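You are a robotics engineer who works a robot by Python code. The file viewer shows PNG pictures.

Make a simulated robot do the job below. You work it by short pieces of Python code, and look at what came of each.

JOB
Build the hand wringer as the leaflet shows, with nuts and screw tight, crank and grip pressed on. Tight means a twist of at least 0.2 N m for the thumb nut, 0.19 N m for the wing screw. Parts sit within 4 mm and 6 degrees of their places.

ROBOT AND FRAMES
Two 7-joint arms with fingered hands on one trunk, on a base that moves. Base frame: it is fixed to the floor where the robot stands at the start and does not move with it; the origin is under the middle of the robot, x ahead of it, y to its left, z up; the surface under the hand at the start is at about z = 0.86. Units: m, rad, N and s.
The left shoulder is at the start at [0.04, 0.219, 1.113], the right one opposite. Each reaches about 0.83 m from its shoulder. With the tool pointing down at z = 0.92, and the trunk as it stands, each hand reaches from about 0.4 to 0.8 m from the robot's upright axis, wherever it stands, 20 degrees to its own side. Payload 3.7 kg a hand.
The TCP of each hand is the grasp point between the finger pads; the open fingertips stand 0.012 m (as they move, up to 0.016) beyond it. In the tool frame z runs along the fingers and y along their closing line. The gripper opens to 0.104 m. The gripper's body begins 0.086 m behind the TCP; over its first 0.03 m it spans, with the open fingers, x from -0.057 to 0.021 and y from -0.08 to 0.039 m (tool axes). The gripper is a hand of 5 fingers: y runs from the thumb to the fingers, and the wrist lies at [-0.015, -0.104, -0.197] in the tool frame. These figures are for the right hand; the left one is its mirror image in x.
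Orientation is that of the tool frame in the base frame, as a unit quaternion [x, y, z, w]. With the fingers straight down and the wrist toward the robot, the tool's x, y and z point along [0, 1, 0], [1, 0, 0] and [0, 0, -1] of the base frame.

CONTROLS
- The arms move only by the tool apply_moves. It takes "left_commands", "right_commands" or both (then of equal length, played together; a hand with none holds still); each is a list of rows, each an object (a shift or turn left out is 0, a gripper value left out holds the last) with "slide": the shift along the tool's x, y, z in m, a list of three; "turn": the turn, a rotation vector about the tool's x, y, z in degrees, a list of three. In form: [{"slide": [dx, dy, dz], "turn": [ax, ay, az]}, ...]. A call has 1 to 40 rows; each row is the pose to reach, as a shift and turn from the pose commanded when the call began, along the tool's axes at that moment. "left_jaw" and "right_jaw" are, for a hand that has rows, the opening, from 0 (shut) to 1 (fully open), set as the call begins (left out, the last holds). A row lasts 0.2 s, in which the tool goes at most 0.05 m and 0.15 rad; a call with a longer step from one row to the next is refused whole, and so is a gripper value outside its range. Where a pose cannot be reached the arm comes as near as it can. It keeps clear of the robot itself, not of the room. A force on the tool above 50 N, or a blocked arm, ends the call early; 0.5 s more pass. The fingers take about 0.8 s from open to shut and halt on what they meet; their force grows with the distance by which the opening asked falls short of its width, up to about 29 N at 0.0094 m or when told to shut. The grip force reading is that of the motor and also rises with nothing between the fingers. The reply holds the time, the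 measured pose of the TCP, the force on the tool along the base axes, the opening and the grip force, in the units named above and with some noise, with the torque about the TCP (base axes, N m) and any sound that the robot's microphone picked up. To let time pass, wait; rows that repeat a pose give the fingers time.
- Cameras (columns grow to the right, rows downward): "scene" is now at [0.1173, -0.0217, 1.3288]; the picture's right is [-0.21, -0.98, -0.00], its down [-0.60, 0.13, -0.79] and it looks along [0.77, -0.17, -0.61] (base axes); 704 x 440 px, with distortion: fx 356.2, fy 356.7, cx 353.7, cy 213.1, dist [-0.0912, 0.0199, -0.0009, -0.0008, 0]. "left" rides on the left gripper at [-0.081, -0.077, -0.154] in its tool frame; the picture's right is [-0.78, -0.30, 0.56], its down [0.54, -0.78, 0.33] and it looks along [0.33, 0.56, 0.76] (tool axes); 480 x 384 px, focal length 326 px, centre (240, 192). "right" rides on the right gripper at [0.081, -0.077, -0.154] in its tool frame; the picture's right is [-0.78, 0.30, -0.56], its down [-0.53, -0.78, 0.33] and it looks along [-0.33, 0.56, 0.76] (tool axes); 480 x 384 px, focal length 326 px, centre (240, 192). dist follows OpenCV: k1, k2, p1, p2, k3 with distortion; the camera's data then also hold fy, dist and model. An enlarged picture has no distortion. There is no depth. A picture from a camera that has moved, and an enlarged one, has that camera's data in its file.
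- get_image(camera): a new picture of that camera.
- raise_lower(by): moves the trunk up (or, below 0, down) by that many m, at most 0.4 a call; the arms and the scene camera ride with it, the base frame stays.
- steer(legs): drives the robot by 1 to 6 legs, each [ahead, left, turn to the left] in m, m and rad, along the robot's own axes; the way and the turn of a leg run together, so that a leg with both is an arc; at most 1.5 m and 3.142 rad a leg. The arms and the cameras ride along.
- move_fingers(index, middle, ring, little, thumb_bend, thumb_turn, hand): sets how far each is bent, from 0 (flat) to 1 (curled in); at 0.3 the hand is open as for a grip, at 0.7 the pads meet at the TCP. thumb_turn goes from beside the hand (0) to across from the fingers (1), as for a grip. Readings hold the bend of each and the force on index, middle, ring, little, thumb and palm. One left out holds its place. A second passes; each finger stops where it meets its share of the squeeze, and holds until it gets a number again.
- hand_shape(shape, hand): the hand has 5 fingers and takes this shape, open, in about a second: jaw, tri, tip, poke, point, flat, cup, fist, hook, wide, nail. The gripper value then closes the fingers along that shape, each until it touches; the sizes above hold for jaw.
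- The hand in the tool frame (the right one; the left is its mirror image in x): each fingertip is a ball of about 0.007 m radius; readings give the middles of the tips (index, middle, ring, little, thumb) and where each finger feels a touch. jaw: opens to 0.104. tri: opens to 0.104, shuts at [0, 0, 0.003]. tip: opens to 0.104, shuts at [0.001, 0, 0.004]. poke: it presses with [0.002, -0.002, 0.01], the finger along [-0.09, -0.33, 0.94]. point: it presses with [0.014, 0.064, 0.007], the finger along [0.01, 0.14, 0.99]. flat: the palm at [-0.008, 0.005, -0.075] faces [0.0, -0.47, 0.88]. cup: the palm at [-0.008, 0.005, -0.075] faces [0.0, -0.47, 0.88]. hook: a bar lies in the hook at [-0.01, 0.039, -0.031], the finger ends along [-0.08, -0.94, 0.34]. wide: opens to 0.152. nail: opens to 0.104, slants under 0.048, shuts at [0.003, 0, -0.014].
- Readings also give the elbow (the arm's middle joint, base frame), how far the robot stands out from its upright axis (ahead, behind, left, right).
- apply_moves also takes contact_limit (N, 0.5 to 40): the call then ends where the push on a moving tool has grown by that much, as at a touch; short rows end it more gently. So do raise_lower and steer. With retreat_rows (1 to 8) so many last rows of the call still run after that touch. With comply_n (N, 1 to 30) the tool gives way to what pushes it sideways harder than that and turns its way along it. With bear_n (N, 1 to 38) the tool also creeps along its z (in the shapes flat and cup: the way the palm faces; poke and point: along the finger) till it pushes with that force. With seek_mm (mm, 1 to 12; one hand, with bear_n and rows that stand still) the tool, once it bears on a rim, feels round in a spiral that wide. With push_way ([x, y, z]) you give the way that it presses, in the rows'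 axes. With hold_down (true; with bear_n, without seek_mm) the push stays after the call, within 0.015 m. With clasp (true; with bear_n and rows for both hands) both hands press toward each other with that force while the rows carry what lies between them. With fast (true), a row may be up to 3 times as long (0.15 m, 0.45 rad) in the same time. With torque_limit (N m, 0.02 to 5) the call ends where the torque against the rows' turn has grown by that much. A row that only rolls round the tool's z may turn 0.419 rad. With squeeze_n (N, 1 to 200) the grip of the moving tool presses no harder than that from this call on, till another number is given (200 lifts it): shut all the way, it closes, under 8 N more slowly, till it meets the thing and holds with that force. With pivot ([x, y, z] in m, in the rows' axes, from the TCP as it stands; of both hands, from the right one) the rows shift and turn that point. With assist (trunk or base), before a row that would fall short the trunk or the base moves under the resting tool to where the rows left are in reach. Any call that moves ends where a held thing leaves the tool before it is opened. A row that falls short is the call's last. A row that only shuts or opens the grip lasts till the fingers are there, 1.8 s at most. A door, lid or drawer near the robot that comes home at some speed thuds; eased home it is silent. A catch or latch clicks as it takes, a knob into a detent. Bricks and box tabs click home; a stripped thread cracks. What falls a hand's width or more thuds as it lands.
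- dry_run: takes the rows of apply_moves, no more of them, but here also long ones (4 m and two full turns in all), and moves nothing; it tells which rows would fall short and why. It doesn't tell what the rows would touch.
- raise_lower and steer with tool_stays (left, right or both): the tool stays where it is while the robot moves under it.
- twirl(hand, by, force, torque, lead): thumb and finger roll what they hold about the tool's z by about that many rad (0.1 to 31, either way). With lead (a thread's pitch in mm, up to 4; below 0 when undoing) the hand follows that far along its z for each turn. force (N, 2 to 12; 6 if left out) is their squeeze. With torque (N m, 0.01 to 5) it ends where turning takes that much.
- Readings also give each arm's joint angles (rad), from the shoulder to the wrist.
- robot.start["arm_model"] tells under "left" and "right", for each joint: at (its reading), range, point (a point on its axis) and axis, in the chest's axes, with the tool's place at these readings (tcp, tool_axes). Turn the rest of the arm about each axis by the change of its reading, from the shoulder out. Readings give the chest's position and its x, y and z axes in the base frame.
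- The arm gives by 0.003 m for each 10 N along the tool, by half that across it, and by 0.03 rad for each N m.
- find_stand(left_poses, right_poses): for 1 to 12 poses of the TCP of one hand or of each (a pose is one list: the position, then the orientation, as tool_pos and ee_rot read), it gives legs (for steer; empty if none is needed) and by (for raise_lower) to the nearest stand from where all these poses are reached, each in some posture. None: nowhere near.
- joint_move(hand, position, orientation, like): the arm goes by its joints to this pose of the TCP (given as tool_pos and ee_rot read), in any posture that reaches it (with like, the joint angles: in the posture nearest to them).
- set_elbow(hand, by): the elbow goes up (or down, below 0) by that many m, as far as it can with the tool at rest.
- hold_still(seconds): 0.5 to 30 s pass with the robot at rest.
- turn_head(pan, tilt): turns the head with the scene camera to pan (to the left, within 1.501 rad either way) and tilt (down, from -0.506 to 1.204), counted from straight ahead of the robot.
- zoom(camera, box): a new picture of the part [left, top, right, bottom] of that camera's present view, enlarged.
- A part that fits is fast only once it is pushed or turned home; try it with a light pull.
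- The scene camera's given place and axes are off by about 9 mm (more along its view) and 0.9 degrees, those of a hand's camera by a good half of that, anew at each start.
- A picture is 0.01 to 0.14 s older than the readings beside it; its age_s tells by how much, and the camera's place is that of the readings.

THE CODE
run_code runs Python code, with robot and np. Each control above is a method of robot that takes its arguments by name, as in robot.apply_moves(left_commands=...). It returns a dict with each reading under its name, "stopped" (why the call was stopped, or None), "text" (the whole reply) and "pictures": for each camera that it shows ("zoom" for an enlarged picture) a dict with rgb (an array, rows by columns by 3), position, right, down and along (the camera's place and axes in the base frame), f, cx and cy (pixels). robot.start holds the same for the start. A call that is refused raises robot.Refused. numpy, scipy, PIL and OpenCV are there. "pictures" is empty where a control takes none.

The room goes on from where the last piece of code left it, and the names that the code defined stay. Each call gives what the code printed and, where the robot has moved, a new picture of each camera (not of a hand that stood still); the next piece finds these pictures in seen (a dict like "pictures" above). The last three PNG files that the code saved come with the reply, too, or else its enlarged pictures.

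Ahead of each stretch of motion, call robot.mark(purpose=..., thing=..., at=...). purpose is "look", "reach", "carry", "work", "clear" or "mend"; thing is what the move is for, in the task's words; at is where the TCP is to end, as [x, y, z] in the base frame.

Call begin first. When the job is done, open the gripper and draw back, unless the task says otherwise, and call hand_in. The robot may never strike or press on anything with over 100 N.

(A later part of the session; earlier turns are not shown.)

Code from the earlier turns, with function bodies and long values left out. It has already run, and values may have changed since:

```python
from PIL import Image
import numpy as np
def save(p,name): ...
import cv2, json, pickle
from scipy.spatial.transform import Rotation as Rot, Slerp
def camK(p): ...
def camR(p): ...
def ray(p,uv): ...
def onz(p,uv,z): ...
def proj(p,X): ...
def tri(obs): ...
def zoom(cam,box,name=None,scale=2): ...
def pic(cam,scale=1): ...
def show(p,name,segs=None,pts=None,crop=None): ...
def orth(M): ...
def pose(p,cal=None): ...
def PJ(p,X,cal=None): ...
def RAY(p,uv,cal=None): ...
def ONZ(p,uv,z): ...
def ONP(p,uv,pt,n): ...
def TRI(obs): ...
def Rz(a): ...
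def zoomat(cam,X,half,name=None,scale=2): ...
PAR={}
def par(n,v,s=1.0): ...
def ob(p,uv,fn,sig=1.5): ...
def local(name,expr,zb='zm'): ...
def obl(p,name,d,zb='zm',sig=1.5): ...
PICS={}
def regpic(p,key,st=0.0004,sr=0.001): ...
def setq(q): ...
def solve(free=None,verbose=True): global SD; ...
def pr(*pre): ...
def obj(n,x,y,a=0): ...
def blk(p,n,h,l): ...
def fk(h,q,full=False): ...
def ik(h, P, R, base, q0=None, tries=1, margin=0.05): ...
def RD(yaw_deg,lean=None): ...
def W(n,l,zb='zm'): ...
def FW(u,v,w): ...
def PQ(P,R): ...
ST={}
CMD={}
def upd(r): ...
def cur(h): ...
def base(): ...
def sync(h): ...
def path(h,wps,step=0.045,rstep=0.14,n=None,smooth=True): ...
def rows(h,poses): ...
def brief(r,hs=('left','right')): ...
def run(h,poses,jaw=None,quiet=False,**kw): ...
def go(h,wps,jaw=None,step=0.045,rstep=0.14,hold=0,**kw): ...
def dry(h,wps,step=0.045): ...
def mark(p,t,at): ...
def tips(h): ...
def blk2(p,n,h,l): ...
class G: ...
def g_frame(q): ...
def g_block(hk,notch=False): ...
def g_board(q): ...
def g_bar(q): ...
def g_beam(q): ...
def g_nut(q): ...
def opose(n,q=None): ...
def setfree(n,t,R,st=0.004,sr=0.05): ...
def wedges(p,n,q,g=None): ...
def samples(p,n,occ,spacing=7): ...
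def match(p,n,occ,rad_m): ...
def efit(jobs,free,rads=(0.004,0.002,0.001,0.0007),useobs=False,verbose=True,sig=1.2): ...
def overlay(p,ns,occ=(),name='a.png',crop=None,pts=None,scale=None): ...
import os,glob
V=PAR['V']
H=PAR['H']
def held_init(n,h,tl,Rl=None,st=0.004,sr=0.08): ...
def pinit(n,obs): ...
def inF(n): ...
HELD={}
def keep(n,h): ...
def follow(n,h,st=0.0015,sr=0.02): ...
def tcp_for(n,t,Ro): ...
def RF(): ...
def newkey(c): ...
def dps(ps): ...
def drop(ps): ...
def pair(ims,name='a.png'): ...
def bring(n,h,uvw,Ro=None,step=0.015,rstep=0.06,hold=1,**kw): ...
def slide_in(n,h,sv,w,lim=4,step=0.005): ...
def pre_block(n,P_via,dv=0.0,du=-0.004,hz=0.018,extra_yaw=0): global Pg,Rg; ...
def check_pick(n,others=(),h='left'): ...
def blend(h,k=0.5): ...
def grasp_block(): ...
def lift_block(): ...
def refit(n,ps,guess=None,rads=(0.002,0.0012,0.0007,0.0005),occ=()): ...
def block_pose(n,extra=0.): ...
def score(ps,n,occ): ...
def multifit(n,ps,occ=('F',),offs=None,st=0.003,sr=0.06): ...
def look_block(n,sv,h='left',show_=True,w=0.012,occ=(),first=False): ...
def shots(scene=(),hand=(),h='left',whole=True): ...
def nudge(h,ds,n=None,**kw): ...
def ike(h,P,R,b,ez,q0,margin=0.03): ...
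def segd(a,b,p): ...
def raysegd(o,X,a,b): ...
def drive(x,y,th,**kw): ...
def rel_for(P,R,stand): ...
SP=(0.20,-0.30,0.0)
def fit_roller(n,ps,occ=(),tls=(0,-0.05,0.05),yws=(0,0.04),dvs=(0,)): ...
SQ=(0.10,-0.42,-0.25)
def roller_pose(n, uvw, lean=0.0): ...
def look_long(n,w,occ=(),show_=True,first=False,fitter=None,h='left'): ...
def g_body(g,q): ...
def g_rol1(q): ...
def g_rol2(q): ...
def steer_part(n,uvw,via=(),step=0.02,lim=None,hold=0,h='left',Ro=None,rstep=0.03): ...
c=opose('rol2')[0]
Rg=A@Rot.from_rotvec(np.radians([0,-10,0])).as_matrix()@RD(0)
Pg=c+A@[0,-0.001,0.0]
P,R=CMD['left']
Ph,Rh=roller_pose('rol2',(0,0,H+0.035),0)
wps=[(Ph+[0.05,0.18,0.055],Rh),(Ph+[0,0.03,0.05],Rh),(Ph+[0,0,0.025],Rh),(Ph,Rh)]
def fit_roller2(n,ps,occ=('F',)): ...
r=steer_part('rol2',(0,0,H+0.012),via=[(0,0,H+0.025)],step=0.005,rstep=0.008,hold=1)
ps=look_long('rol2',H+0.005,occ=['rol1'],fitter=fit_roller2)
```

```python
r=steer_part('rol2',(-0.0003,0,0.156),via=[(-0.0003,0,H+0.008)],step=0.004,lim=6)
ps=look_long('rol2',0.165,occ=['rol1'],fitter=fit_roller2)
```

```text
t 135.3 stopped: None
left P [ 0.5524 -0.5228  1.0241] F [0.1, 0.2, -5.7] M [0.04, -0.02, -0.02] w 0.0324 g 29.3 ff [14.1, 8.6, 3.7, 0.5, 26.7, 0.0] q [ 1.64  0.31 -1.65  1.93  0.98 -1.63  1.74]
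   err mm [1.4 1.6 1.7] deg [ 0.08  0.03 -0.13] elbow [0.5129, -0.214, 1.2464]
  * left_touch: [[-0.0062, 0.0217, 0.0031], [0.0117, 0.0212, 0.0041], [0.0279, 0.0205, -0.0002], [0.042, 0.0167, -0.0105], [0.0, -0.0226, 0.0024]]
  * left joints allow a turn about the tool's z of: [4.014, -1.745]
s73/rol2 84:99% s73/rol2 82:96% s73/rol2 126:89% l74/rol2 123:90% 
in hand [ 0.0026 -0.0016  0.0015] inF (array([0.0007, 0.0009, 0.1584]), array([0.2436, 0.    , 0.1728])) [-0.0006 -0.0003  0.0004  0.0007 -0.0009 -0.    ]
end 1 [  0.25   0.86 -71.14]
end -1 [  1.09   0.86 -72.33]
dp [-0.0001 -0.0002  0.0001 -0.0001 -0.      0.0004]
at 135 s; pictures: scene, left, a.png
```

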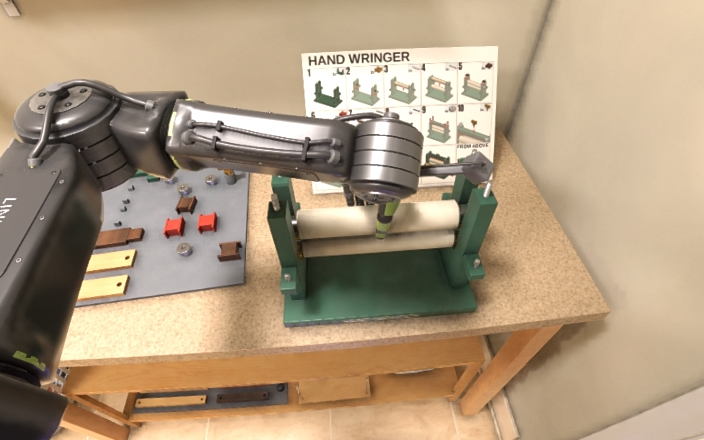

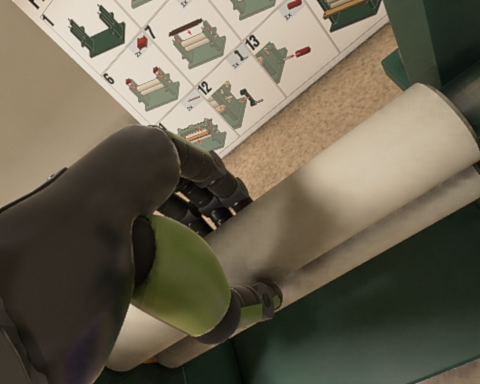

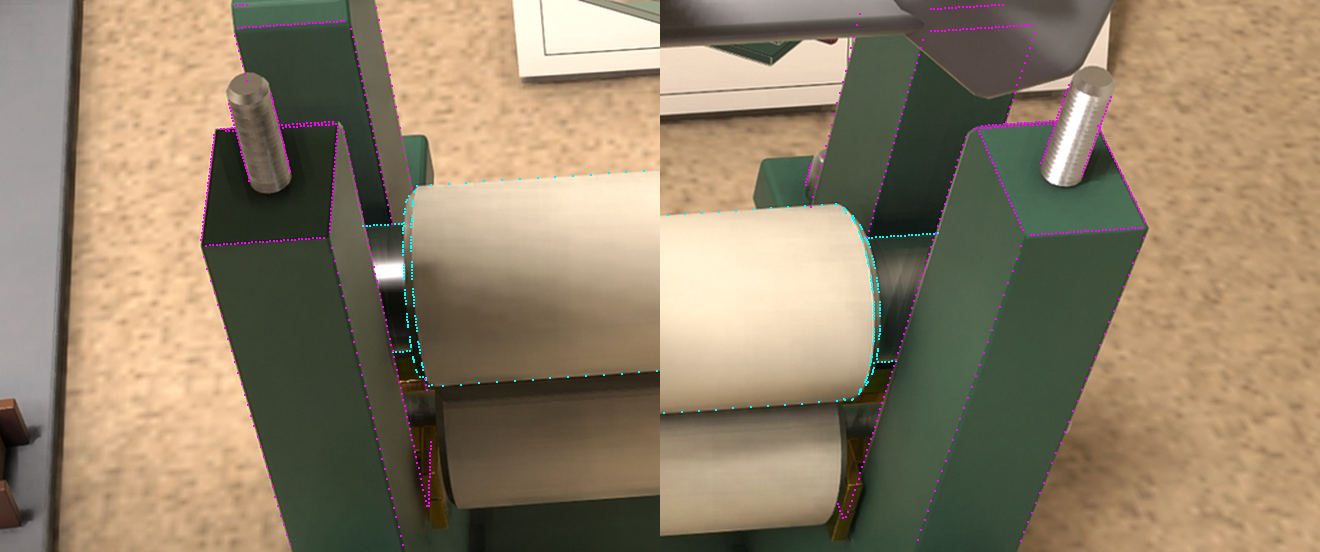

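```python
r=nudge('left',[(-0.0003,-0.0007,0),(-0.0003,-0.0007,-0.0015)],quiet=True)
mark('clear','upper roller',FW(0,0,H+0.06))
r=run('left',[CMD['left']]*3,jaw=0.6)
P,R=CMD['left']
r=go('left',[(P+[0,0,0.05],None),(P+[0,0.01,0.135],None)],step=0.04,jaw=0.5)
setfree('rol2',FW(0,0,0.1583),RF(),0.002,[0.02,0.001,0.02])
ps=shots([(FW(0,V,0.16),0.05),(FW(0,-V-0.01,0.16),0.05),(FW(0,0,H-0.06),0.17)],[[0,0,480,384]])
efit([(p,['F'],['rol1','rol2','br1','br2']) for p in ps],dps(ps),rads=(0.003,0.0015,0.001,0.0007),verbose=False)
efit([(p,['rol1','rol2'],['F','br1','br2']) for p in ps],['rol1_d*','rol2_d*'],rads=(0.002,0.001,0.0007)); print(inF('rol1'),inF('rol2')); drop(ps)
def boxdist(X):
    tf,Rf=opose('F'); x=Rf.T@(X-tf); return min(np.linalg.norm(np.maximum(0,np.maximum(lo-x,x-hi))) for lo,hi in g_frame(PAR).B)
def block_pose(n,extra=0.,lean=-6,yaw=-5,hz=0.0145,du=-0.003):
    A=Rz(PAR[n+'_a']+np.radians(extra))
    R=A@Rz(np.radians(yaw))@Rot.from_rotvec(np.radians([-3,lean,0])).as_matrix()@RD(-90)
    return W(n,[0,0,hz])+A@[du,0.004,0],R
tl=np.array([[-0.0076,0.0281,0.0057],[0.0117,0.0264,0.008],[0.0307,0.0845,-0.0119],[0.0489,0.0707,-0.0292],[-0.003,-0.0165,0.0045]])
Pg,Rg=block_pose('bn2',0,lean=0,yaw=-11,hz=0.016,du=-0.001)
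print(np.round((Pg+tl@Rg.T-W('bn2',[0,0,0]))@Rz(PAR['bn2_a'])*1000,1), 'camera gap',boxdist(Pg+Rg@[-0.087,-0.087,-0.168])-0.028)
```

```text
t 138.9 stopped: None
left P [ 0.5514 -0.5241  1.0221] F [-0.2, -1.0, -0.6] M [0.01, -0.01, -0.01] w 0.0626 g 0.0 ff [0.0, 0.1, 0.0, 0.0, 0.0, 0.1] q [ 1.63  0.31 -1.65  1.92  0.98 -1.63  1.74]
   err mm [0.8 1.  1.2] deg [ 0.08  0.03 -0.13] elbow [0.5103, -0.2151, 1.2421]
  * left_mean force: [0.26, 0.43, -0.59]
  * right_mean force: [0.15, -0.12, 0.03]
  * left joints allow a turn about the tool's z of: [4.014, -1.745]
t 140.2 stopped: None
left P [ 0.553  -0.5158  1.1538] F [-1.0, 0.4, 0.0] M [0.0, 0.0, -0.03] w 0.0515 g 0.1 ff [0.0, 0.0, 0.1, 0.0, 0.1, 0.0] q [ 1.84  0.32 -1.45  1.86  1.23 -1.76  1.59]
   err mm [ 2.4 -0.7 -2.1] deg [-0.16 -0.04 -0.13] elbow [0.5024, -0.2084, 1.3104]
  * left joints allow a turn about the tool's z of: [3.142, -1.92]
s75/rol1 47:98% s75/rol2 88:97% s75/rol1 38:79% s75/rol2 89:96% s75/rol1 64:92% s75/rol2 129:87% l76/rol1 42:100% l76/rol2 109:91% 
(array([-0.0006, -0.0001,  0.1135]), array([0.2125, 0.0029, 0.1593])) (array([0.0007, 0.0007, 0.1583]), array([0.1985, 0.0147, 0.1561]))
[[-13.9 -22.4  11.8]
 [  5.4 -24.5   9.4]
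 [ 13.2 -84.1  32.3]
 [ 33.8 -73.1  48.9]
 [ -0.8  20.5  10.6]] camera gap 0.02462310724584418
at 140 s; pictures: scene, left, 360_zoom.png, 362_zoom.png, 363_zoom.png
```

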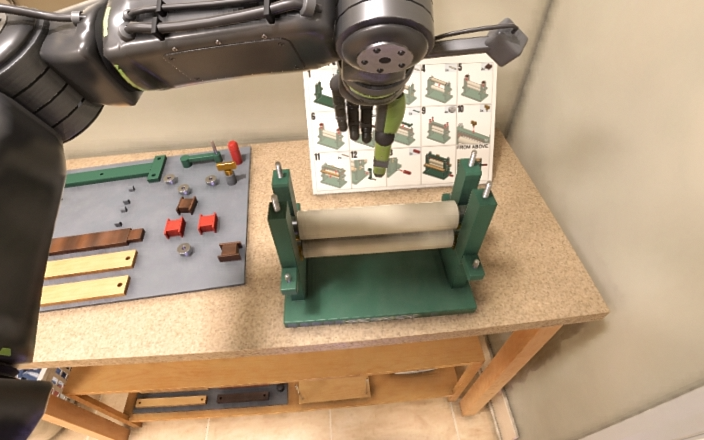

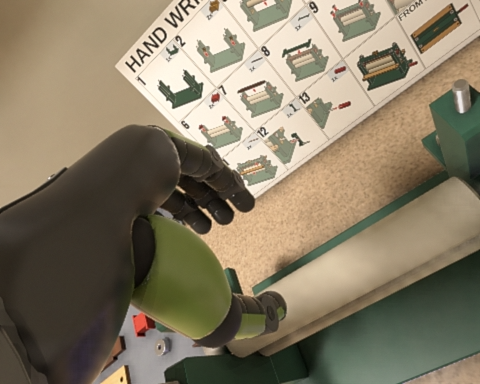

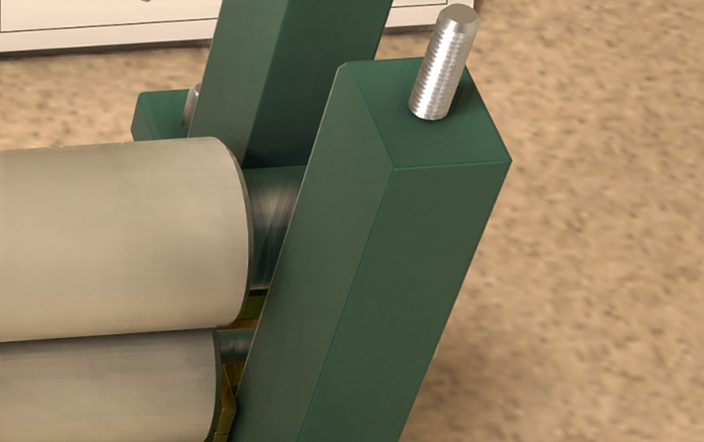

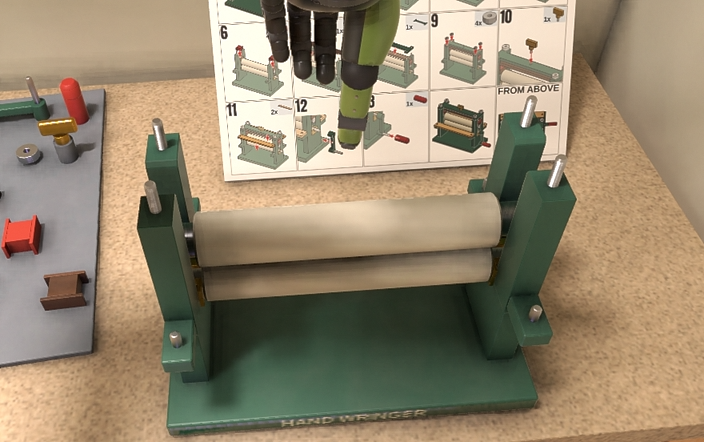

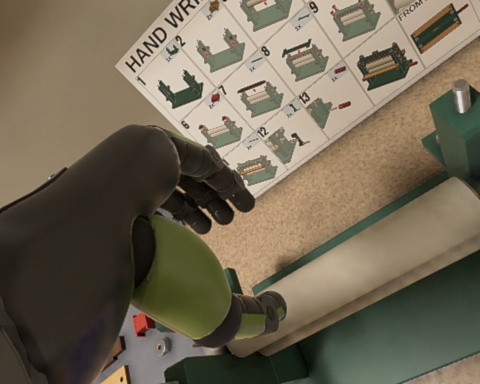

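```python
def tiny(): Image.new('RGB',(8,8)).save('a.png')
Pg,Rg=block_pose('bn2',0,lean=0,yaw=-11,hz=0.0155,du=0.001)
mark('reach','brown bearing block',Pg)
r=upd(robot.move_fingers(hand='left',index=0.5,middle=0.5,thumb_bend=0.53,ring=0.12,little=0.12))
blend('left')
wps=[([0.58,-0.40,1.175],Rg),([0.63,-0.24,1.16],Rg),(Pg+[0,0.025,0.15],Rg),(Pg+[0,0.008,0.06],Rg),(Pg+[0,0.002,0.028],Rg)]
r=go('left',wps,step=0.04,hold=1); print(r['left_fingertips'])
def check_pick(n,others=(),h='left',half=0.05):
    ps=shots([(W(n,[0,0,0.025]),half)],[[150,180,370,356]],h)
    pair([overlay(ps[0],[n]+list(others),pts=tips(h),name=None,scale=0.9),overlay(ps[1],[n],name=None,scale=1.0)]); drop(ps)
    print(np.round((tips(h)-W(n,[0,0,0]))@Rz(PAR[n+'_a'])*1000,1).tolist())
check_pick('bn2')
```

```text
t 145.6 stopped: None
left P [ 0.6372 -0.2449  0.9128] F [-0.6, -0.2, -0.1] M [-0.01, 0.03, 0.02] w 0.0485 g 0.1 ff [0.0, 0.0, 0.0, 0.0, 0.1, 0.1] q [ 1.29  1.22 -1.66  2.04  0.64 -0.94  1.2 ]
   err mm [-1.4 -0.5  1.2] deg [-0.19 -0.08 -0.04] elbow [0.386, 0.0327, 1.1835]
  * left joints allow a turn about the tool's z of: [0.524, -2.094]
[[-0.0057, 0.0329, 0.0043], [0.0112, 0.0327, 0.004], [0.0299, 0.0838, -0.012], [0.0493, 0.0689, -0.0293], [0.0005, -0.0303, 0.0035]]
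[[-9.5, -26.0, 42.2], [7.1, -29.0, 42.4], [15.9, -81.8, 61.1], [38.1, -70.0, 77.6], [8.7, 34.8, 39.6]]
at 146 s; pictures: scene, left, a.png
```

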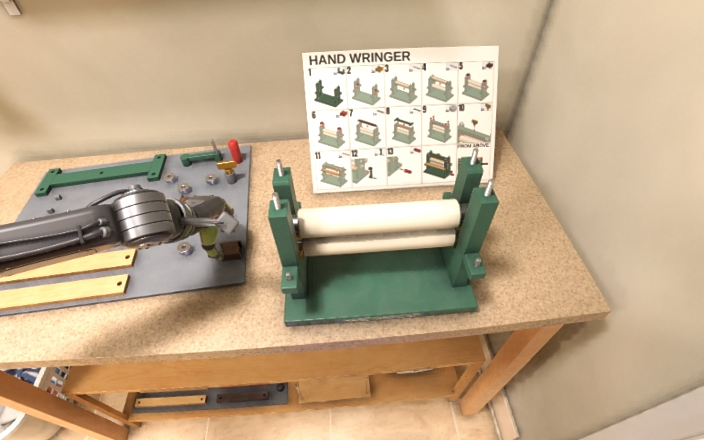

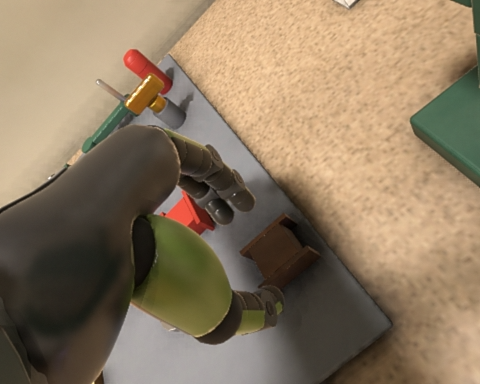

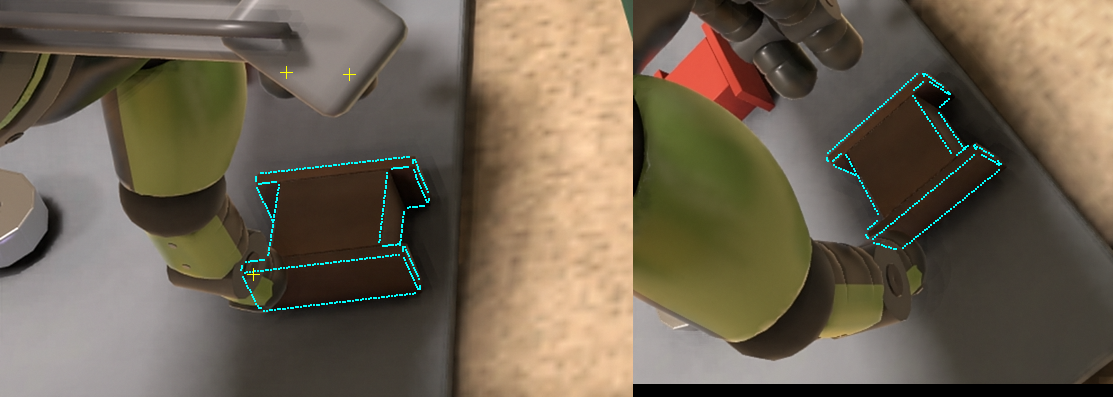

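```python
def grasp_block(n,sq=20):
    blend('left',0.7)
    r=go('left',[(Pg+[0,0,0.015],Rg),(Pg,Rg)],step=0.01,hold=1,squeeze_n=sq,quiet=True)
    print(np.round((tips('left')-W(n,[0,0,0]))@Rz(PAR[n+'_a'])*1000,1).tolist(),r['left_finger forces'])
    r=upd(robot.move_fingers(hand='left',index=0.72,middle=0.72,thumb_bend=0.72)); brief(r,('left',)); print(r['left_fingertips'])
    return r
def fit_in_hand(n,extra=0.):
    """after a pinch: start from the block lying flat, centred between the tips"""
    tp=tips('left'); A=Rz(PAR[n+'_a']+np.radians(extra)); c0=W(n,[0,0,0]); m=((tp[0]+tp[1])/2+tp[4])/2; c0=c0+A[:,1]*((m-c0)@A[:,1])
    setfree(n,c0,A); keep(n,'left')
def refine_in_hand(n):
    follow(n,'left'); ps=shots([(opose(n)[0]+[0,0,0.01],0.04)],[[170,160,350,330]])
    multifit(n,ps,occ=(),offs=[(0,0,0),(0,3,0),(0,-3,0),(3,0,0),(-3,0,0)]); keep(n,'left'); print(HELD[n][0],np.degrees(Rot.from_matrix(opose(n)[1]).as_rotvec()))
    pair([overlay(ps[0],[n],pts=tips('left'),name=None,scale=0.9),overlay(ps[1],[n],name=None,scale=1.0)]); drop(ps)
Pg=Pg+Rz(PAR['bn2_a'])@[0,-0.0015,0]
r=grasp_block('bn2'); fit_in_hand('bn2')
mark('carry','brown bearing block',FW(0,-V,0.2))
P,ok=lift_block(); refine_in_hand('bn2'); print(ST['left_fingertips'])
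```

```text
[[-9.8, -27.7, 12.8], [6.9, -30.7, 13.0], [15.7, -83.5, 31.7], [37.8, -71.7, 48.2], [8.4, 33.1, 10.2]] [0.0, 0.0, 0.0, 0.0, 0.0, 0.1]
t 147.8 stopped: None
left P [ 0.6391 -0.2455  0.8851] F [0.0, 0.9, 1.4] M [-0.03, -0.03, 0.02] w 0.0296 g 11.0 ff [5.1, 5.9, 0.0, 0.0, 11.0, 0.0] q [ 1.23  1.18 -1.67  1.99  0.57 -0.9   1.25]
   err mm [-1.   0.9  1.5] deg [-0.04 -0.25 -0.04] elbow [0.3887, 0.0292, 1.1769]
  * left_mean force: [-0.25, -0.09, 0.88]
  * left_touch: [[-0.0105, 0.0244, 0.007], [0.0105, 0.0218, 0.0058], -, -, [-0.0031, -0.0084, 0.0048]]
  * right_mean force: [0.36, 0.04, 0.09]
[[-0.0084, 0.0295, 0.0061], [0.0116, 0.0275, 0.0062], [0.0299, 0.0838, -0.012], [0.0493, 0.0689, -0.0293], [-0.0041, -0.014, 0.004]]
[5.1, 6.1, 0.0, 0.0, 11.3, 0.0] [-0.4, -0.2, -0.6] None
score 0.42
[-0.0033  0.0063  0.0166] [ 1.4919  0.5172 87.1318]
[[-0.0084, 0.0295, 0.0061], [0.0116, 0.0275, 0.0062], [0.0299, 0.0838, -0.012], [0.0493, 0.0689, -0.0293], [-0.0041, -0.014, 0.004]]
at 149 s; pictures: scene, left, a.png
```

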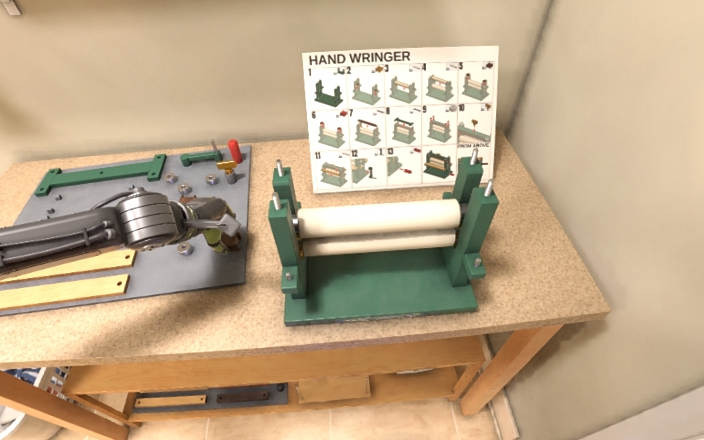

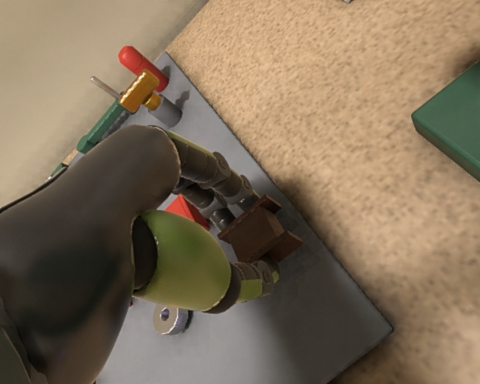

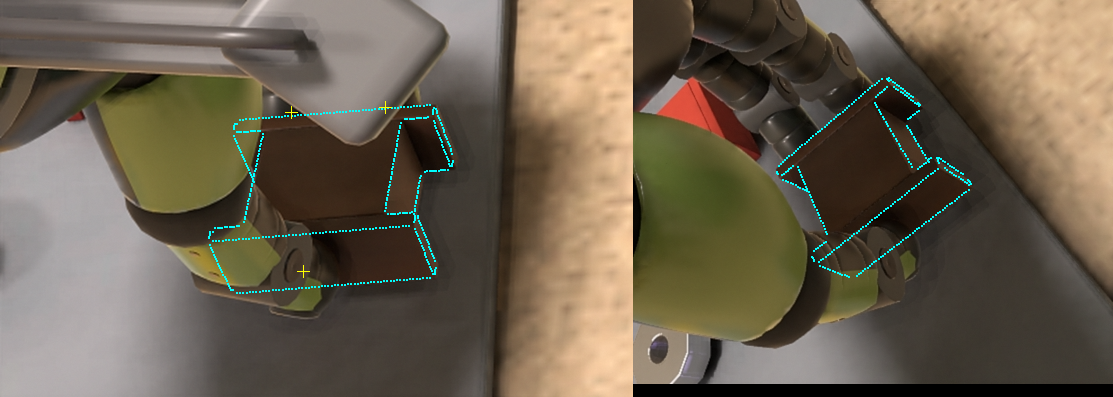

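```python
def carry_block(n,sv,P,first_up=0.2,via=None):
    Ps,Rs=tcp_for(n,FW(0,sv*V,H+0.012),RF())
    wps=[(P+[0,0.01,first_up],None)]+(via if via is not None else [([0.61,-0.25,1.165],None)])
    if sv<0: wps+=[([0.565,-0.42,1.185],Rs),(Ps+[0.003,0.06,0.05],Rs)]
    else: wps+=[(Ps+[0.005,0.05,0.045],Rs)]
    wps+=[(Ps+[0,0.005,0.034],Rs)]
    ps_=path('left',wps,step=0.04); c=CMD['left']; CMD['left']=ps_[-1]; ps_+=path('left',[(Ps+[0,0,0.02],Rs),(Ps,Rs)],step=0.009); CMD['left']=c
    return run('left',ps_+[ps_[-1]])
Ps,Rs=tcp_for('bn2',FW(0,-V,H+0.012),RF())
r=carry_block('bn2',-1,P,via=[([0.62,-0.25,1.17],RD(-45))])
ps=look_block('bn2',-1,first=True,occ=['rol1','rol2'])
```

```text
t 155.4 stopped: None
left P [ 0.5457 -0.6524  1.1201] F [0.1, 1.0, -0.1] M [-0.02, 0.03, 0.0] w 0.0295 g 11.5 ff [5.0, 6.1, 0.1, 0.0, 11.0, 0.0] q [ 1.64  0.16 -1.39  1.25  1.91 -1.13 -0.49]
   err mm [ 0.6  1.3 -2.4] deg [0.27 0.19 0.13] elbow [0.5065, -0.2652, 1.2475]
  * left_touch: [[-0.0102, 0.0251, 0.0058], [0.0113, 0.0225, 0.0063], -, -, [-0.0029, -0.0096, 0.005]]
  * left joints allow a turn about the tool's z of: [0.873, -2.618]
score 0.66
bn2 u,v,w mm [1.38 1.3  8.71] deg [-0.11  1.26 -0.86]
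at 155 s; pictures: scene, left, a.png
```

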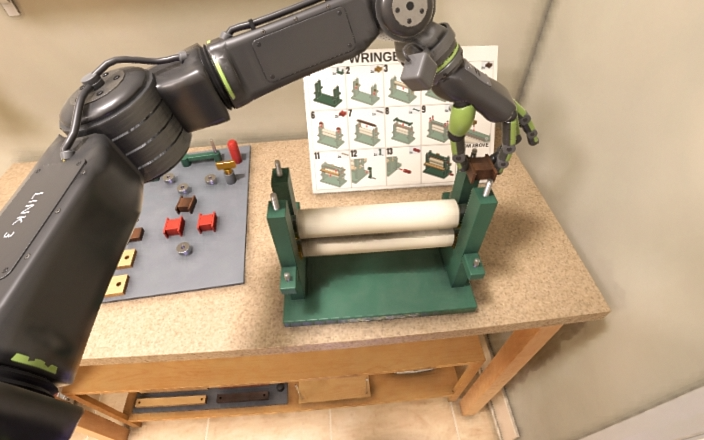

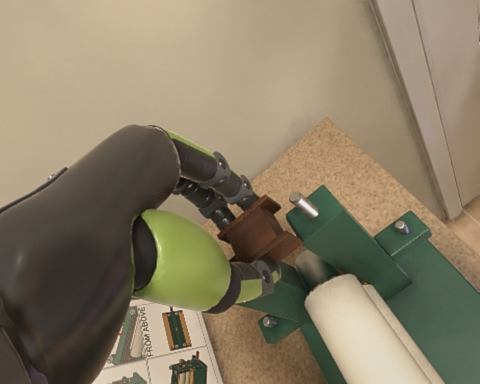

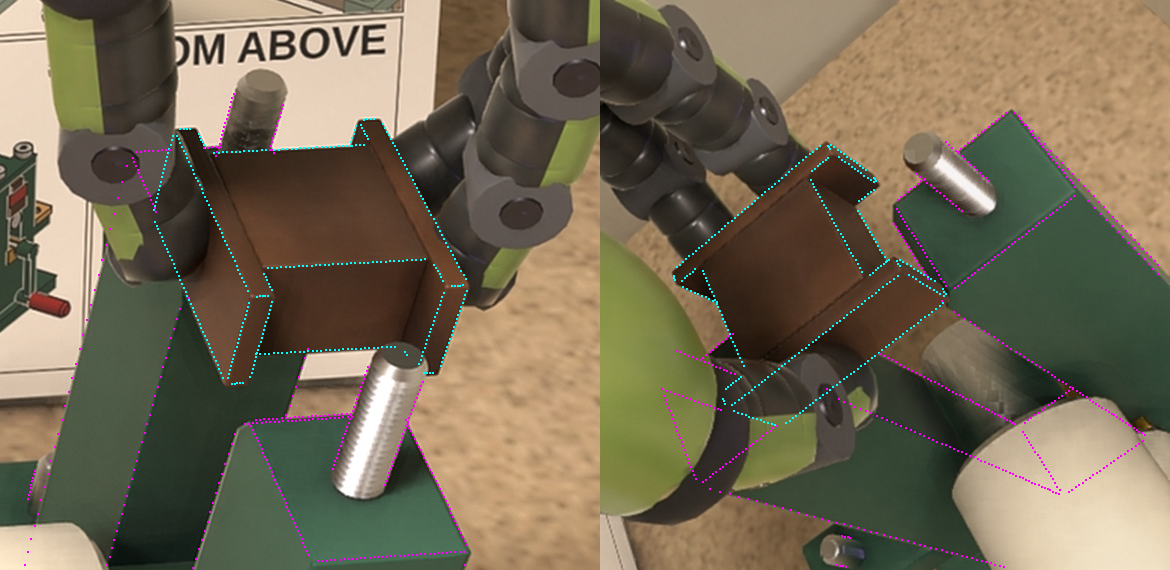

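```python
HMASK=np.array([(-10,195),(55,160),(115,120),(168,120),(218,140),(250,180),(250,200),(222,228),(222,250),(240,258),(284,258),(286,298),(232,310),(200,318),(140,305),(115,352),(100,394),(-10,394)],float)
def addmask(p,poly=None):
    poly=HMASK if poly is None else poly
    Hh,Ww=p['rgb'].shape[:2]; q=(poly-[240,192])/326.4*p['f']+[p['cx'],p['cy']]; m=np.zeros((Hh,Ww),np.uint8); cv2.fillPoly(m,[q.astype(np.int32)],1); p['mask']=m.astype(bool)
LOG=[]
def look_block(n,sv,h='left',show_=True,occ=('rol1','rol2'),first=False):
    follow(n,h)
    ps=shots([(opose(n)[0]-[0,0,0.003],0.05),(FW(0,0,H-0.08),0.19)],[[170,150,350,330],[0,0,480,384],[250,120,450,280]],h)
    for p in ps[2:]: addmask(p)
    efit([(p,['F'],[n]+list(occ)) for p in ps],dps(ps),rads=(0.003,0.002,0.0012,0.0007,0.0005),verbose=show_)
    multifit(n,[ps[0],ps[2]],offs=None if first else [(0,0,0)])
    t,a=inF(n); print(n,'u,v,w mm',np.round((t-[0,sv*V,H])*1000,2),'deg',np.round(a,2),'dp',ps[2]['dp']); LOG.append(ps[2]['dp'].copy())
    if show_: pair([overlay(ps[0],[n,'F'],occ,name=None,scale=1.25,crop=(190,25,690,480)),overlay(ps[2],[n,'F'],occ,name=None,scale=1.25,crop=(130,0,600,455))])
    else: tiny()
    drop(ps); keep(n,h); return ps
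ps=look_block('bn2',-1)
```

```text
s83/F 184:86% s83/F 211:90% l84/F 137:81% l84/F 74:78% l84/F 146:83% 
score 0.72
bn2 u,v,w mm [1.39 1.25 8.61] deg [-0.11  1.34 -0.88] dp [-0.0003  0.001   0.0001 -0.0012 -0.0003 -0.    ]
at 155 s; pictures: a.png
```

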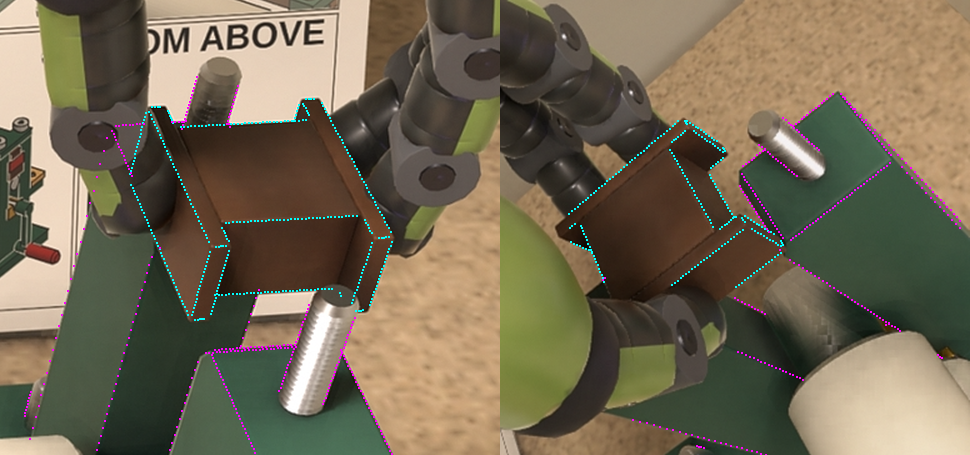

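```python
def insert_block(n,sv,w,lim=3.5):
    t,_=inF(n)
    # short rows through the mouth, longer ones below it
    tt,R=opose(n); dR=RF()@R.T; P,Rc=CMD['left']; Pm,_=cur('left'); off=dR@(Pm-tt)+(P-Pm); R1=dR@Rc
    ws=[t[2]-0.001,t[2]-0.002]; fr=[0.5,1.0]; x=t[2]-0.002
    while x>w+1e-4:
        x=max(w,x-(0.0025 if x>H-0.005 else 0.005)); ws.append(x); fr.append(1.0)
    ps_=[]
    for x,f in zip(ws,fr):
        uv=np.array([t[0]*(1-f),t[1]+(sv*V-t[1])*f]); ps_.append((FW(uv[0],uv[1],x)+off*f+(P-tt)*(1-f),Slerp([0,1],Rot.from_matrix([Rc,R1]))(f).as_matrix()))
    r=run('left',ps_,contact_limit=lim); follow(n,'left'); print('now',np.round((inF(n)[0]-[0,sv*V,0])*1000,1)); return r
r=insert_block('bn2',-1,0.1775)
ps=shots([(FW(0,-V,0.2),0.05)],[[170,150,350,330]])
pair([overlay(ps[0],['bn2'],['F'],name=None,scale=0.9),overlay(ps[1],['bn2'],['F'],name=None,scale=1)]); drop(ps)
```

```text
t 159.1 stopped: None
left P [ 0.5445 -0.654   1.0589] F [0.4, 1.3, -0.2] M [-0.03, -0.02, -0.05] w 0.0295 g 11.0 ff [5.0, 6.2, 0.0, 0.1, 11.2, 0.0] q [ 1.56  0.18 -1.46  1.33  1.82 -1.01 -0.47]
   err mm [ 1.4  0.8 -2.4] deg [ 0.11  0.2  -0.  ] elbow [0.5097, -0.2564, 1.2237]
  * left_touch: [[-0.0099, 0.0249, 0.0066], [0.011, 0.0229, 0.0057], -, -, [-0.0026, -0.0093, 0.0052]]
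  * left joints allow a turn about the tool's z of: [1.047, -2.618]
now [  0.8  -0.5 177.4]
at 159 s; pictures: scene, left, a.png
```

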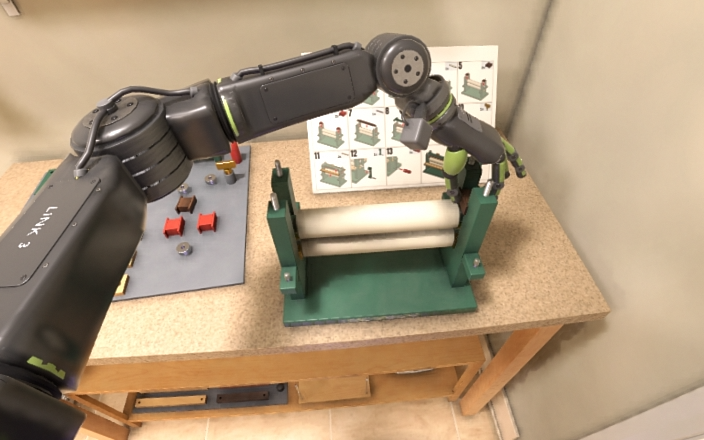

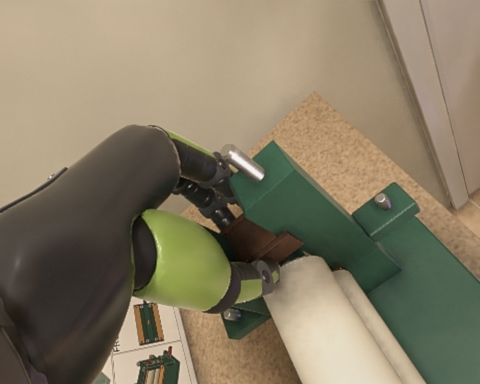

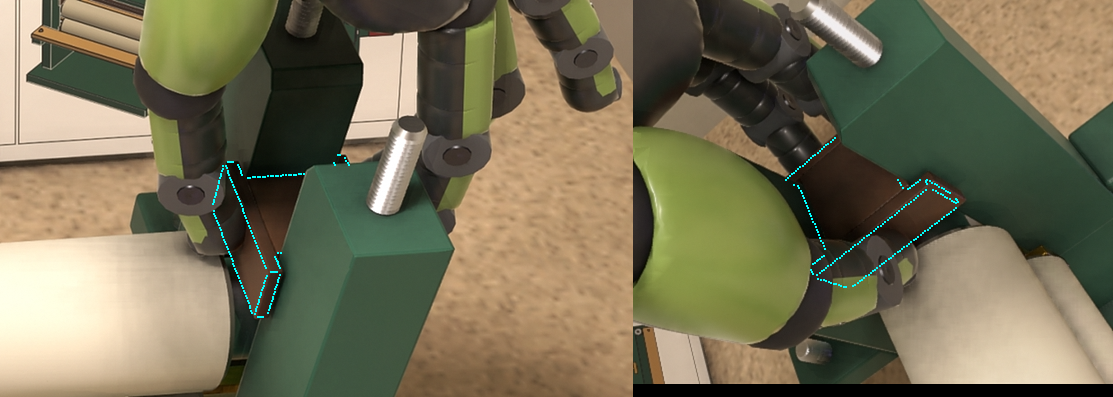

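```python
def release_block(n,sv,seat,up=0.085):
    mark('clear','bearing block' if n[0]=='b' else 'red rubber block',FW(0,sv*V,H+0.05))
    r=upd(robot.move_fingers(hand='left',index=0.5,middle=0.5,thumb_bend=0.54))
    P,R=CMD['left']; r=go('left',[(np.array([P[0],P[1],PAR['zt']+H+0.055]),None)],step=0.03,quiet=True); print(r['stopped'],[l for l in r['text'].split('\n') if 'sound' in l])
    setfree(n,FW(0,sv*V,seat),RF(),0.002,0.05)
    ps=shots([(FW(0,sv*V,seat+0.015),0.05),(FW(0,0,H-0.08),0.19)],[[210,180,400,332],[0,0,480,384]])
    for p in ps[2:]: addmask(p)
    efit([(p,['F'],[n,'rol1','rol2']) for p in ps],dps(ps),rads=(0.003,0.002,0.001,0.0007),verbose=False)
    multifit(n,[ps[0],ps[2]],occ=('F','rol2'),offs=[(0,0,0),(0,0,3)],st=0.002,sr=0.05); t,a=inF(n); print(n,'seat',np.round((t-[0,sv*V,0])*1000,1),np.round(a,1))
    pair([overlay(ps[0],[n],['F','rol2'],name=None,scale=0.9),overlay(ps[2],[n],['F','rol2'],name=None,scale=1)],'b.png'); drop(ps)
release_block('bn2',-1,0.1726)
Pg,Rg=block_pose('bn1',0,lean=-6,yaw=-5,hz=0.0142,du=-0.001); Pg=Pg+Rz(PAR['bn1_a'])@[0,0.001,0]
mark('reach','brown bearing block',Pg)
Pp,Rp=rel_for(Pg+[-0.04,0.0,0.16],Rg,SP); print(Pp)
```

```text
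None []
score 0.68
bn2 seat [  0.2   0.2 172.3] [-0.5  0.2  0.1]
[ 0.6746 -0.3914  1.0423]
at 161 s; pictures: scene, left, b.png
```

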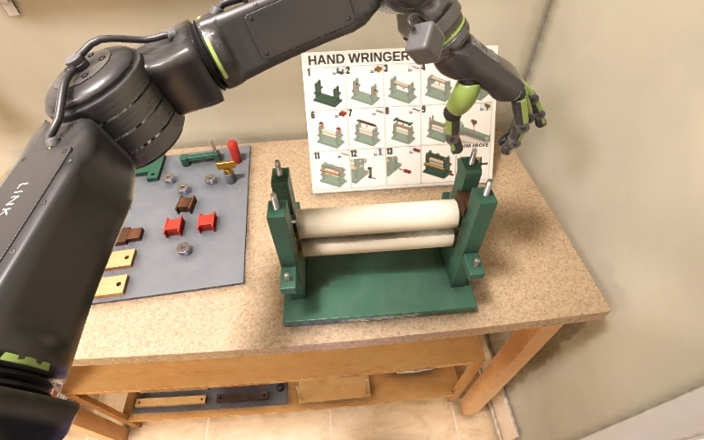

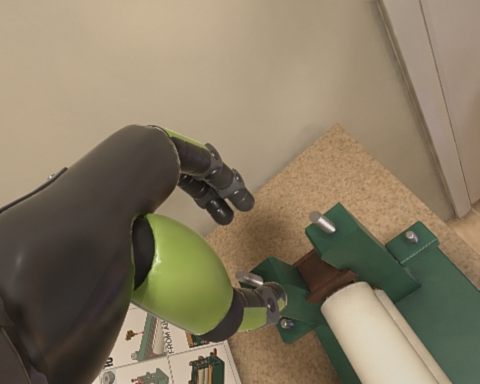

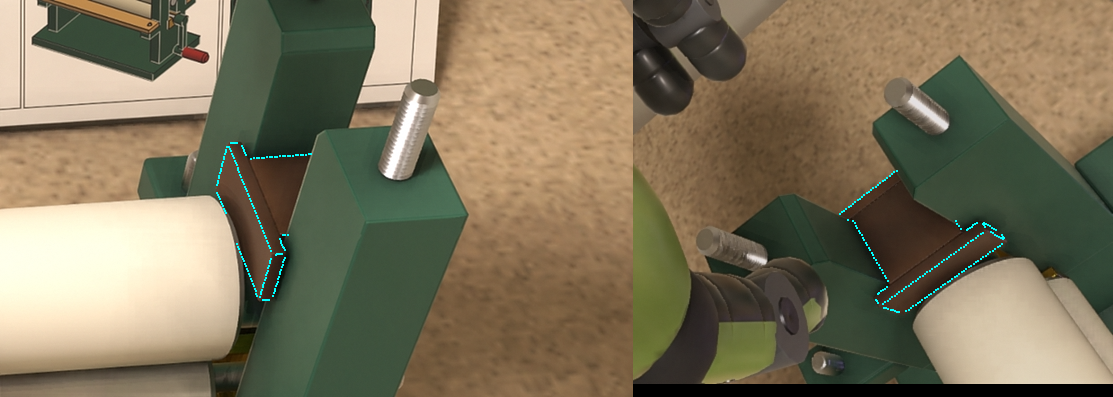

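```python
Pp,Rp=rel_for(np.array([0.70,-0.18,1.175]),Rg,SP); P,R=CMD['left']
r=go('left',[(P+[0.005,0.05,0.025],None),(Pp,Rp)],step=0.045,quiet=True)
r=drive(*SP)
wps=[(Pg+[-0.02,0,0.14],Rg),(Pg+[0,0,0.06],Rg),(Pg+[0,0,0.028],Rg)]
dry('left',wps)
r=go('left',wps,step=0.035,hold=1)
check_pick('bn1',['nC','nD','rd1'])
```

```text
stand [0.1986, -0.296, 0.003] None L [ 0.7012 -0.1806  1.1758] out [0.578, 0.294, 0.468, 0.429]
every row is in reach
left fingertips at the last pose, as now bent (base frame): [[0.776, -0.164, 0.908], [0.794, -0.168, 0.91], [0.798, -0.22, 0.93], [0.819, -0.209, 0.948], [0.794, -0.105, 0.906]]
t 168.0 stopped: None
left P [ 0.791  -0.134   0.9089] F [0.1, -0.4, 0.3] M [-0.02, -0.02, 0.01] w 0.0475 g 0.0 ff [0.0, 0.0, 0.1, 0.0, 0.1, 0.0] q [ 1.26  0.41 -1.29  0.68  1.99 -1.38 -1.7 ]
   err mm [ 2.4 -1.4 -1.4] deg [-0.05 -0.09  0.13] elbow [0.5221, 0.0301, 1.1424]
  * left joints allow a turn about the tool's z of: [0.175, -1.047]
[[-6.8, -28.7, 37.5], [11.2, -30.1, 39.6], [22.6, -81.1, 60.3], [41.2, -68.0, 78.4], [2.3, 32.9, 36.3]]
at 168 s; pictures: scene, right, left, a.png
```

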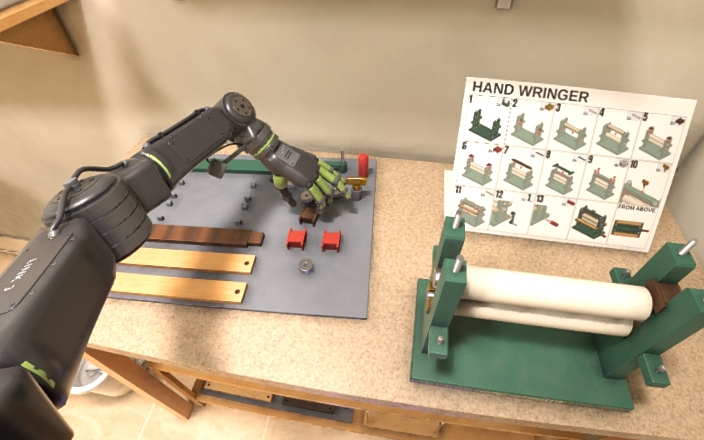

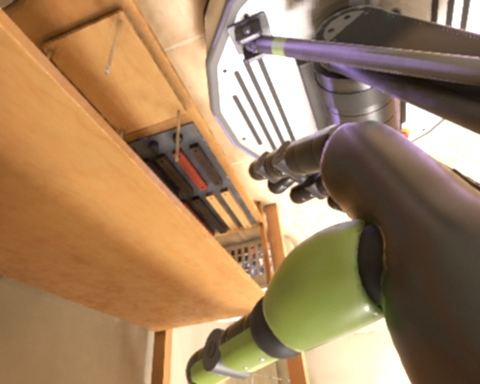

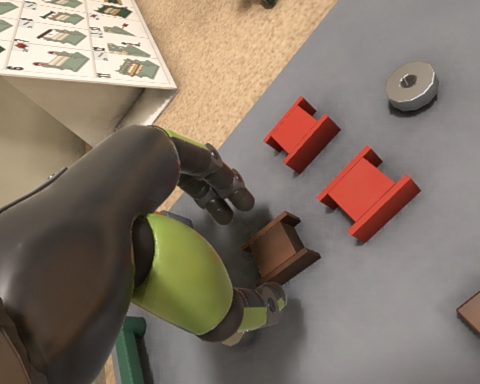

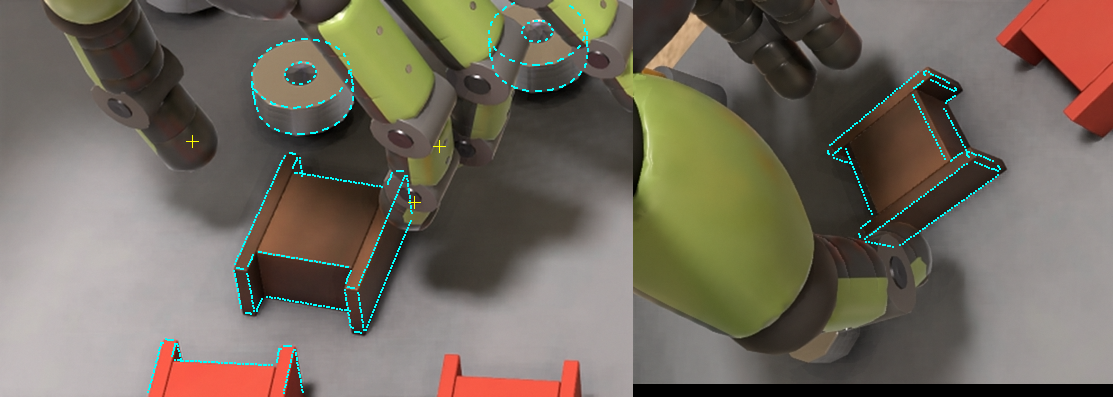

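```python
r=grasp_block('bn1'); fit_in_hand('bn1')
mark('carry','brown bearing block',FW(0,V,0.2))
P,ok=lift_block(); refine_in_hand('bn1'); os.replace('a.png','b.png')
if ok:
    r=carry_block('bn1',1,P,first_up=0.1,via=[([0.68,-0.22,1.14],None)])
    ps=look_block('bn1',1,first=True)
```

```text
[[-10.1, -28.0, 12.1], [7.9, -29.4, 14.2], [19.3, -80.5, 34.9], [37.8, -67.4, 53.0], [-1.0, 33.5, 10.9]] [0.0, 0.0, 0.0, 0.0, 1.5, 0.0]
t 170.2 stopped: None
left P [ 0.7871 -0.1335  0.8824] F [-0.4, -1.5, 3.1] M [0.02, 0.01, 0.03] w 0.0299 g 7.8 ff [3.4, 3.9, 0.0, 0.1, 8.6, 0.1] q [ 1.22  0.39 -1.28  0.64  1.97 -1.35 -1.74]
   err mm [-1.5 -0.9  0.1] deg [ 0.18 -0.12  0.14] elbow [0.523, 0.0242, 1.137]
  * left_mean force: [0.02, 0.26, 2.51]
  * left_touch: [[-0.0078, 0.0169, 0.0056], [0.0116, 0.0157, 0.0049], -, -, [-0.0038, -0.0188, 0.0056]]
  * right_mean force: [0.21, -0.18, 0.01]
[[-0.0083, 0.0221, 0.0051], [0.0114, 0.021, 0.0053], [0.0299, 0.0838, -0.012], [0.0491, 0.0701, -0.0289], [-0.0031, -0.0214, 0.0046]]
[2.6, 3.3, 0.0, 0.0, 5.8, 0.1] [-0.1, -0.8, 0.8] None
score 0.51
[-0.     -0.0024  0.0154] [-2.0775 -1.8234 -7.7656]
t 175.9 stopped: None
left P [ 0.5581 -0.3812  1.1241] F [-0.1, -0.4, -0.4] M [-0.04, -0.01, -0.01] w 0.0298 g 5.8 ff [2.5, 3.2, 0.0, 0.0, 5.8, 0.0] q [ 1.67  0.35 -1.38  1.84  1.81 -1.1  -0.26]
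   err mm [-1.3  1.9  2.3] deg [ 0.2   0.07 -0.45] elbow [0.5424, 0.0077, 1.2615]
  * left_touch: [[-0.0075, 0.0165, 0.0059], [0.011, 0.0156, 0.0045], -, -, [-0.002, -0.0174, 0.0052]]
  * left joints allow a turn about the tool's z of: [2.618, -3.142]
s93/F 188:84% s93/F 227:93% l94/F 169:72% l94/F 172:81% l94/F 144:67% 
score 0.84
bn1 u,v,w mm [-0.38  0.98 14.04] deg [ 0.45 -0.24 -0.14] dp [-0.0002  0.0004  0.0005 -0.0004 -0.001  -0.0001]
at 176 s; pictures: scene, left, b.png, a.png
```

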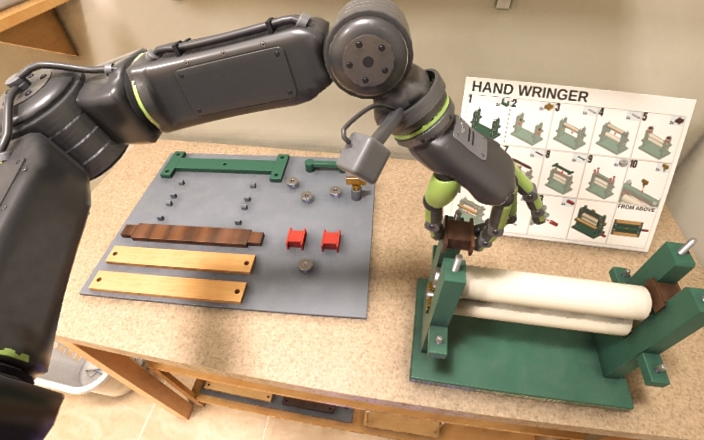

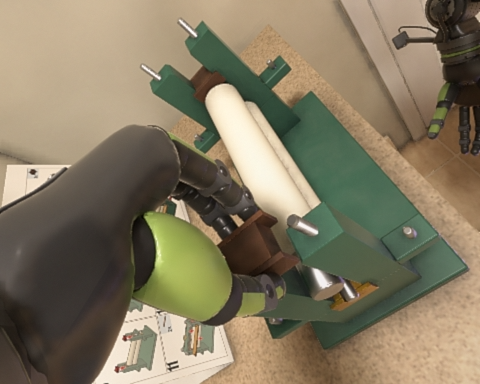

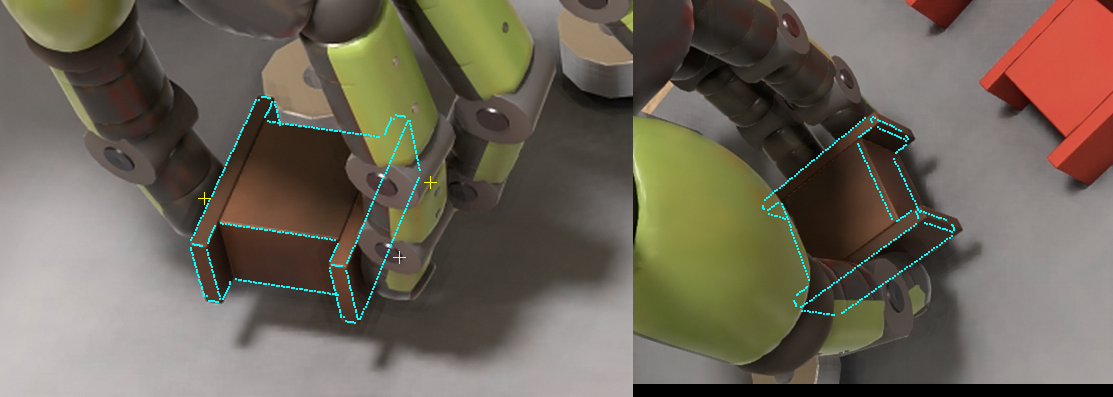

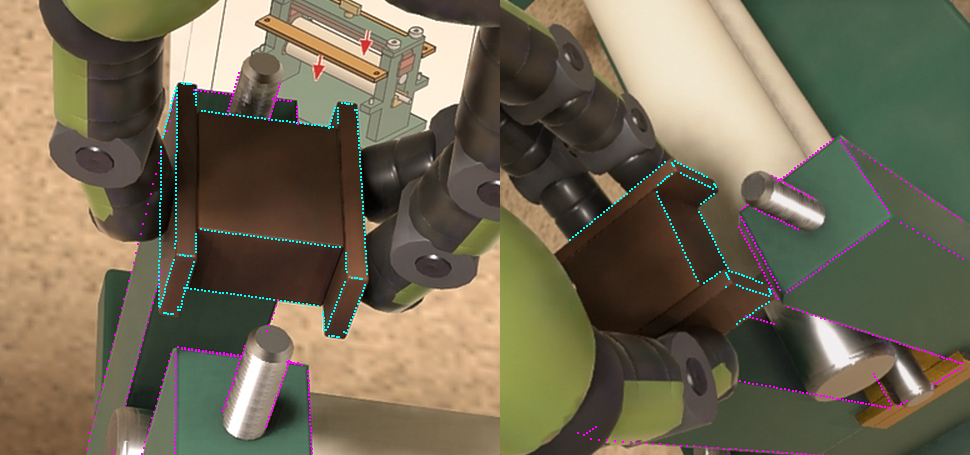

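```python
r=insert_block('bn1',1,0.178)
if inF('bn1')[0][2]<0.183: release_block('bn1',1,0.1726)
```

```text
t 180.0 stopped: None
left P [ 0.5578 -0.383   1.057 ] F [-0.1, 0.9, 0.7] M [-0.04, 0.02, -0.04] w 0.0298 g 6.7 ff [3.8, 4.0, 0.0, 0.1, 5.8, 0.0] q [ 1.56  0.37 -1.48  1.89  1.68 -0.98 -0.26]
   err mm [-2.   1.   1.3] deg [ 0.03 -0.27 -0.03] elbow [0.5417, 0.018, 1.229]
  * left_touch: [[-0.006, 0.0188, 0.0082], [0.0106, 0.0154, 0.0064], -, -, [-0.0022, -0.0175, 0.0047]]
  * left joints allow a turn about the tool's z of: [2.793, -2.967]
now [ -0.5  -1.  177. ]
None []
score 0.78
bn1 seat [ -0.    0.5 173.1] [-0.1 -0.1  0.5]
at 183 s; pictures: scene, left, b.png
```

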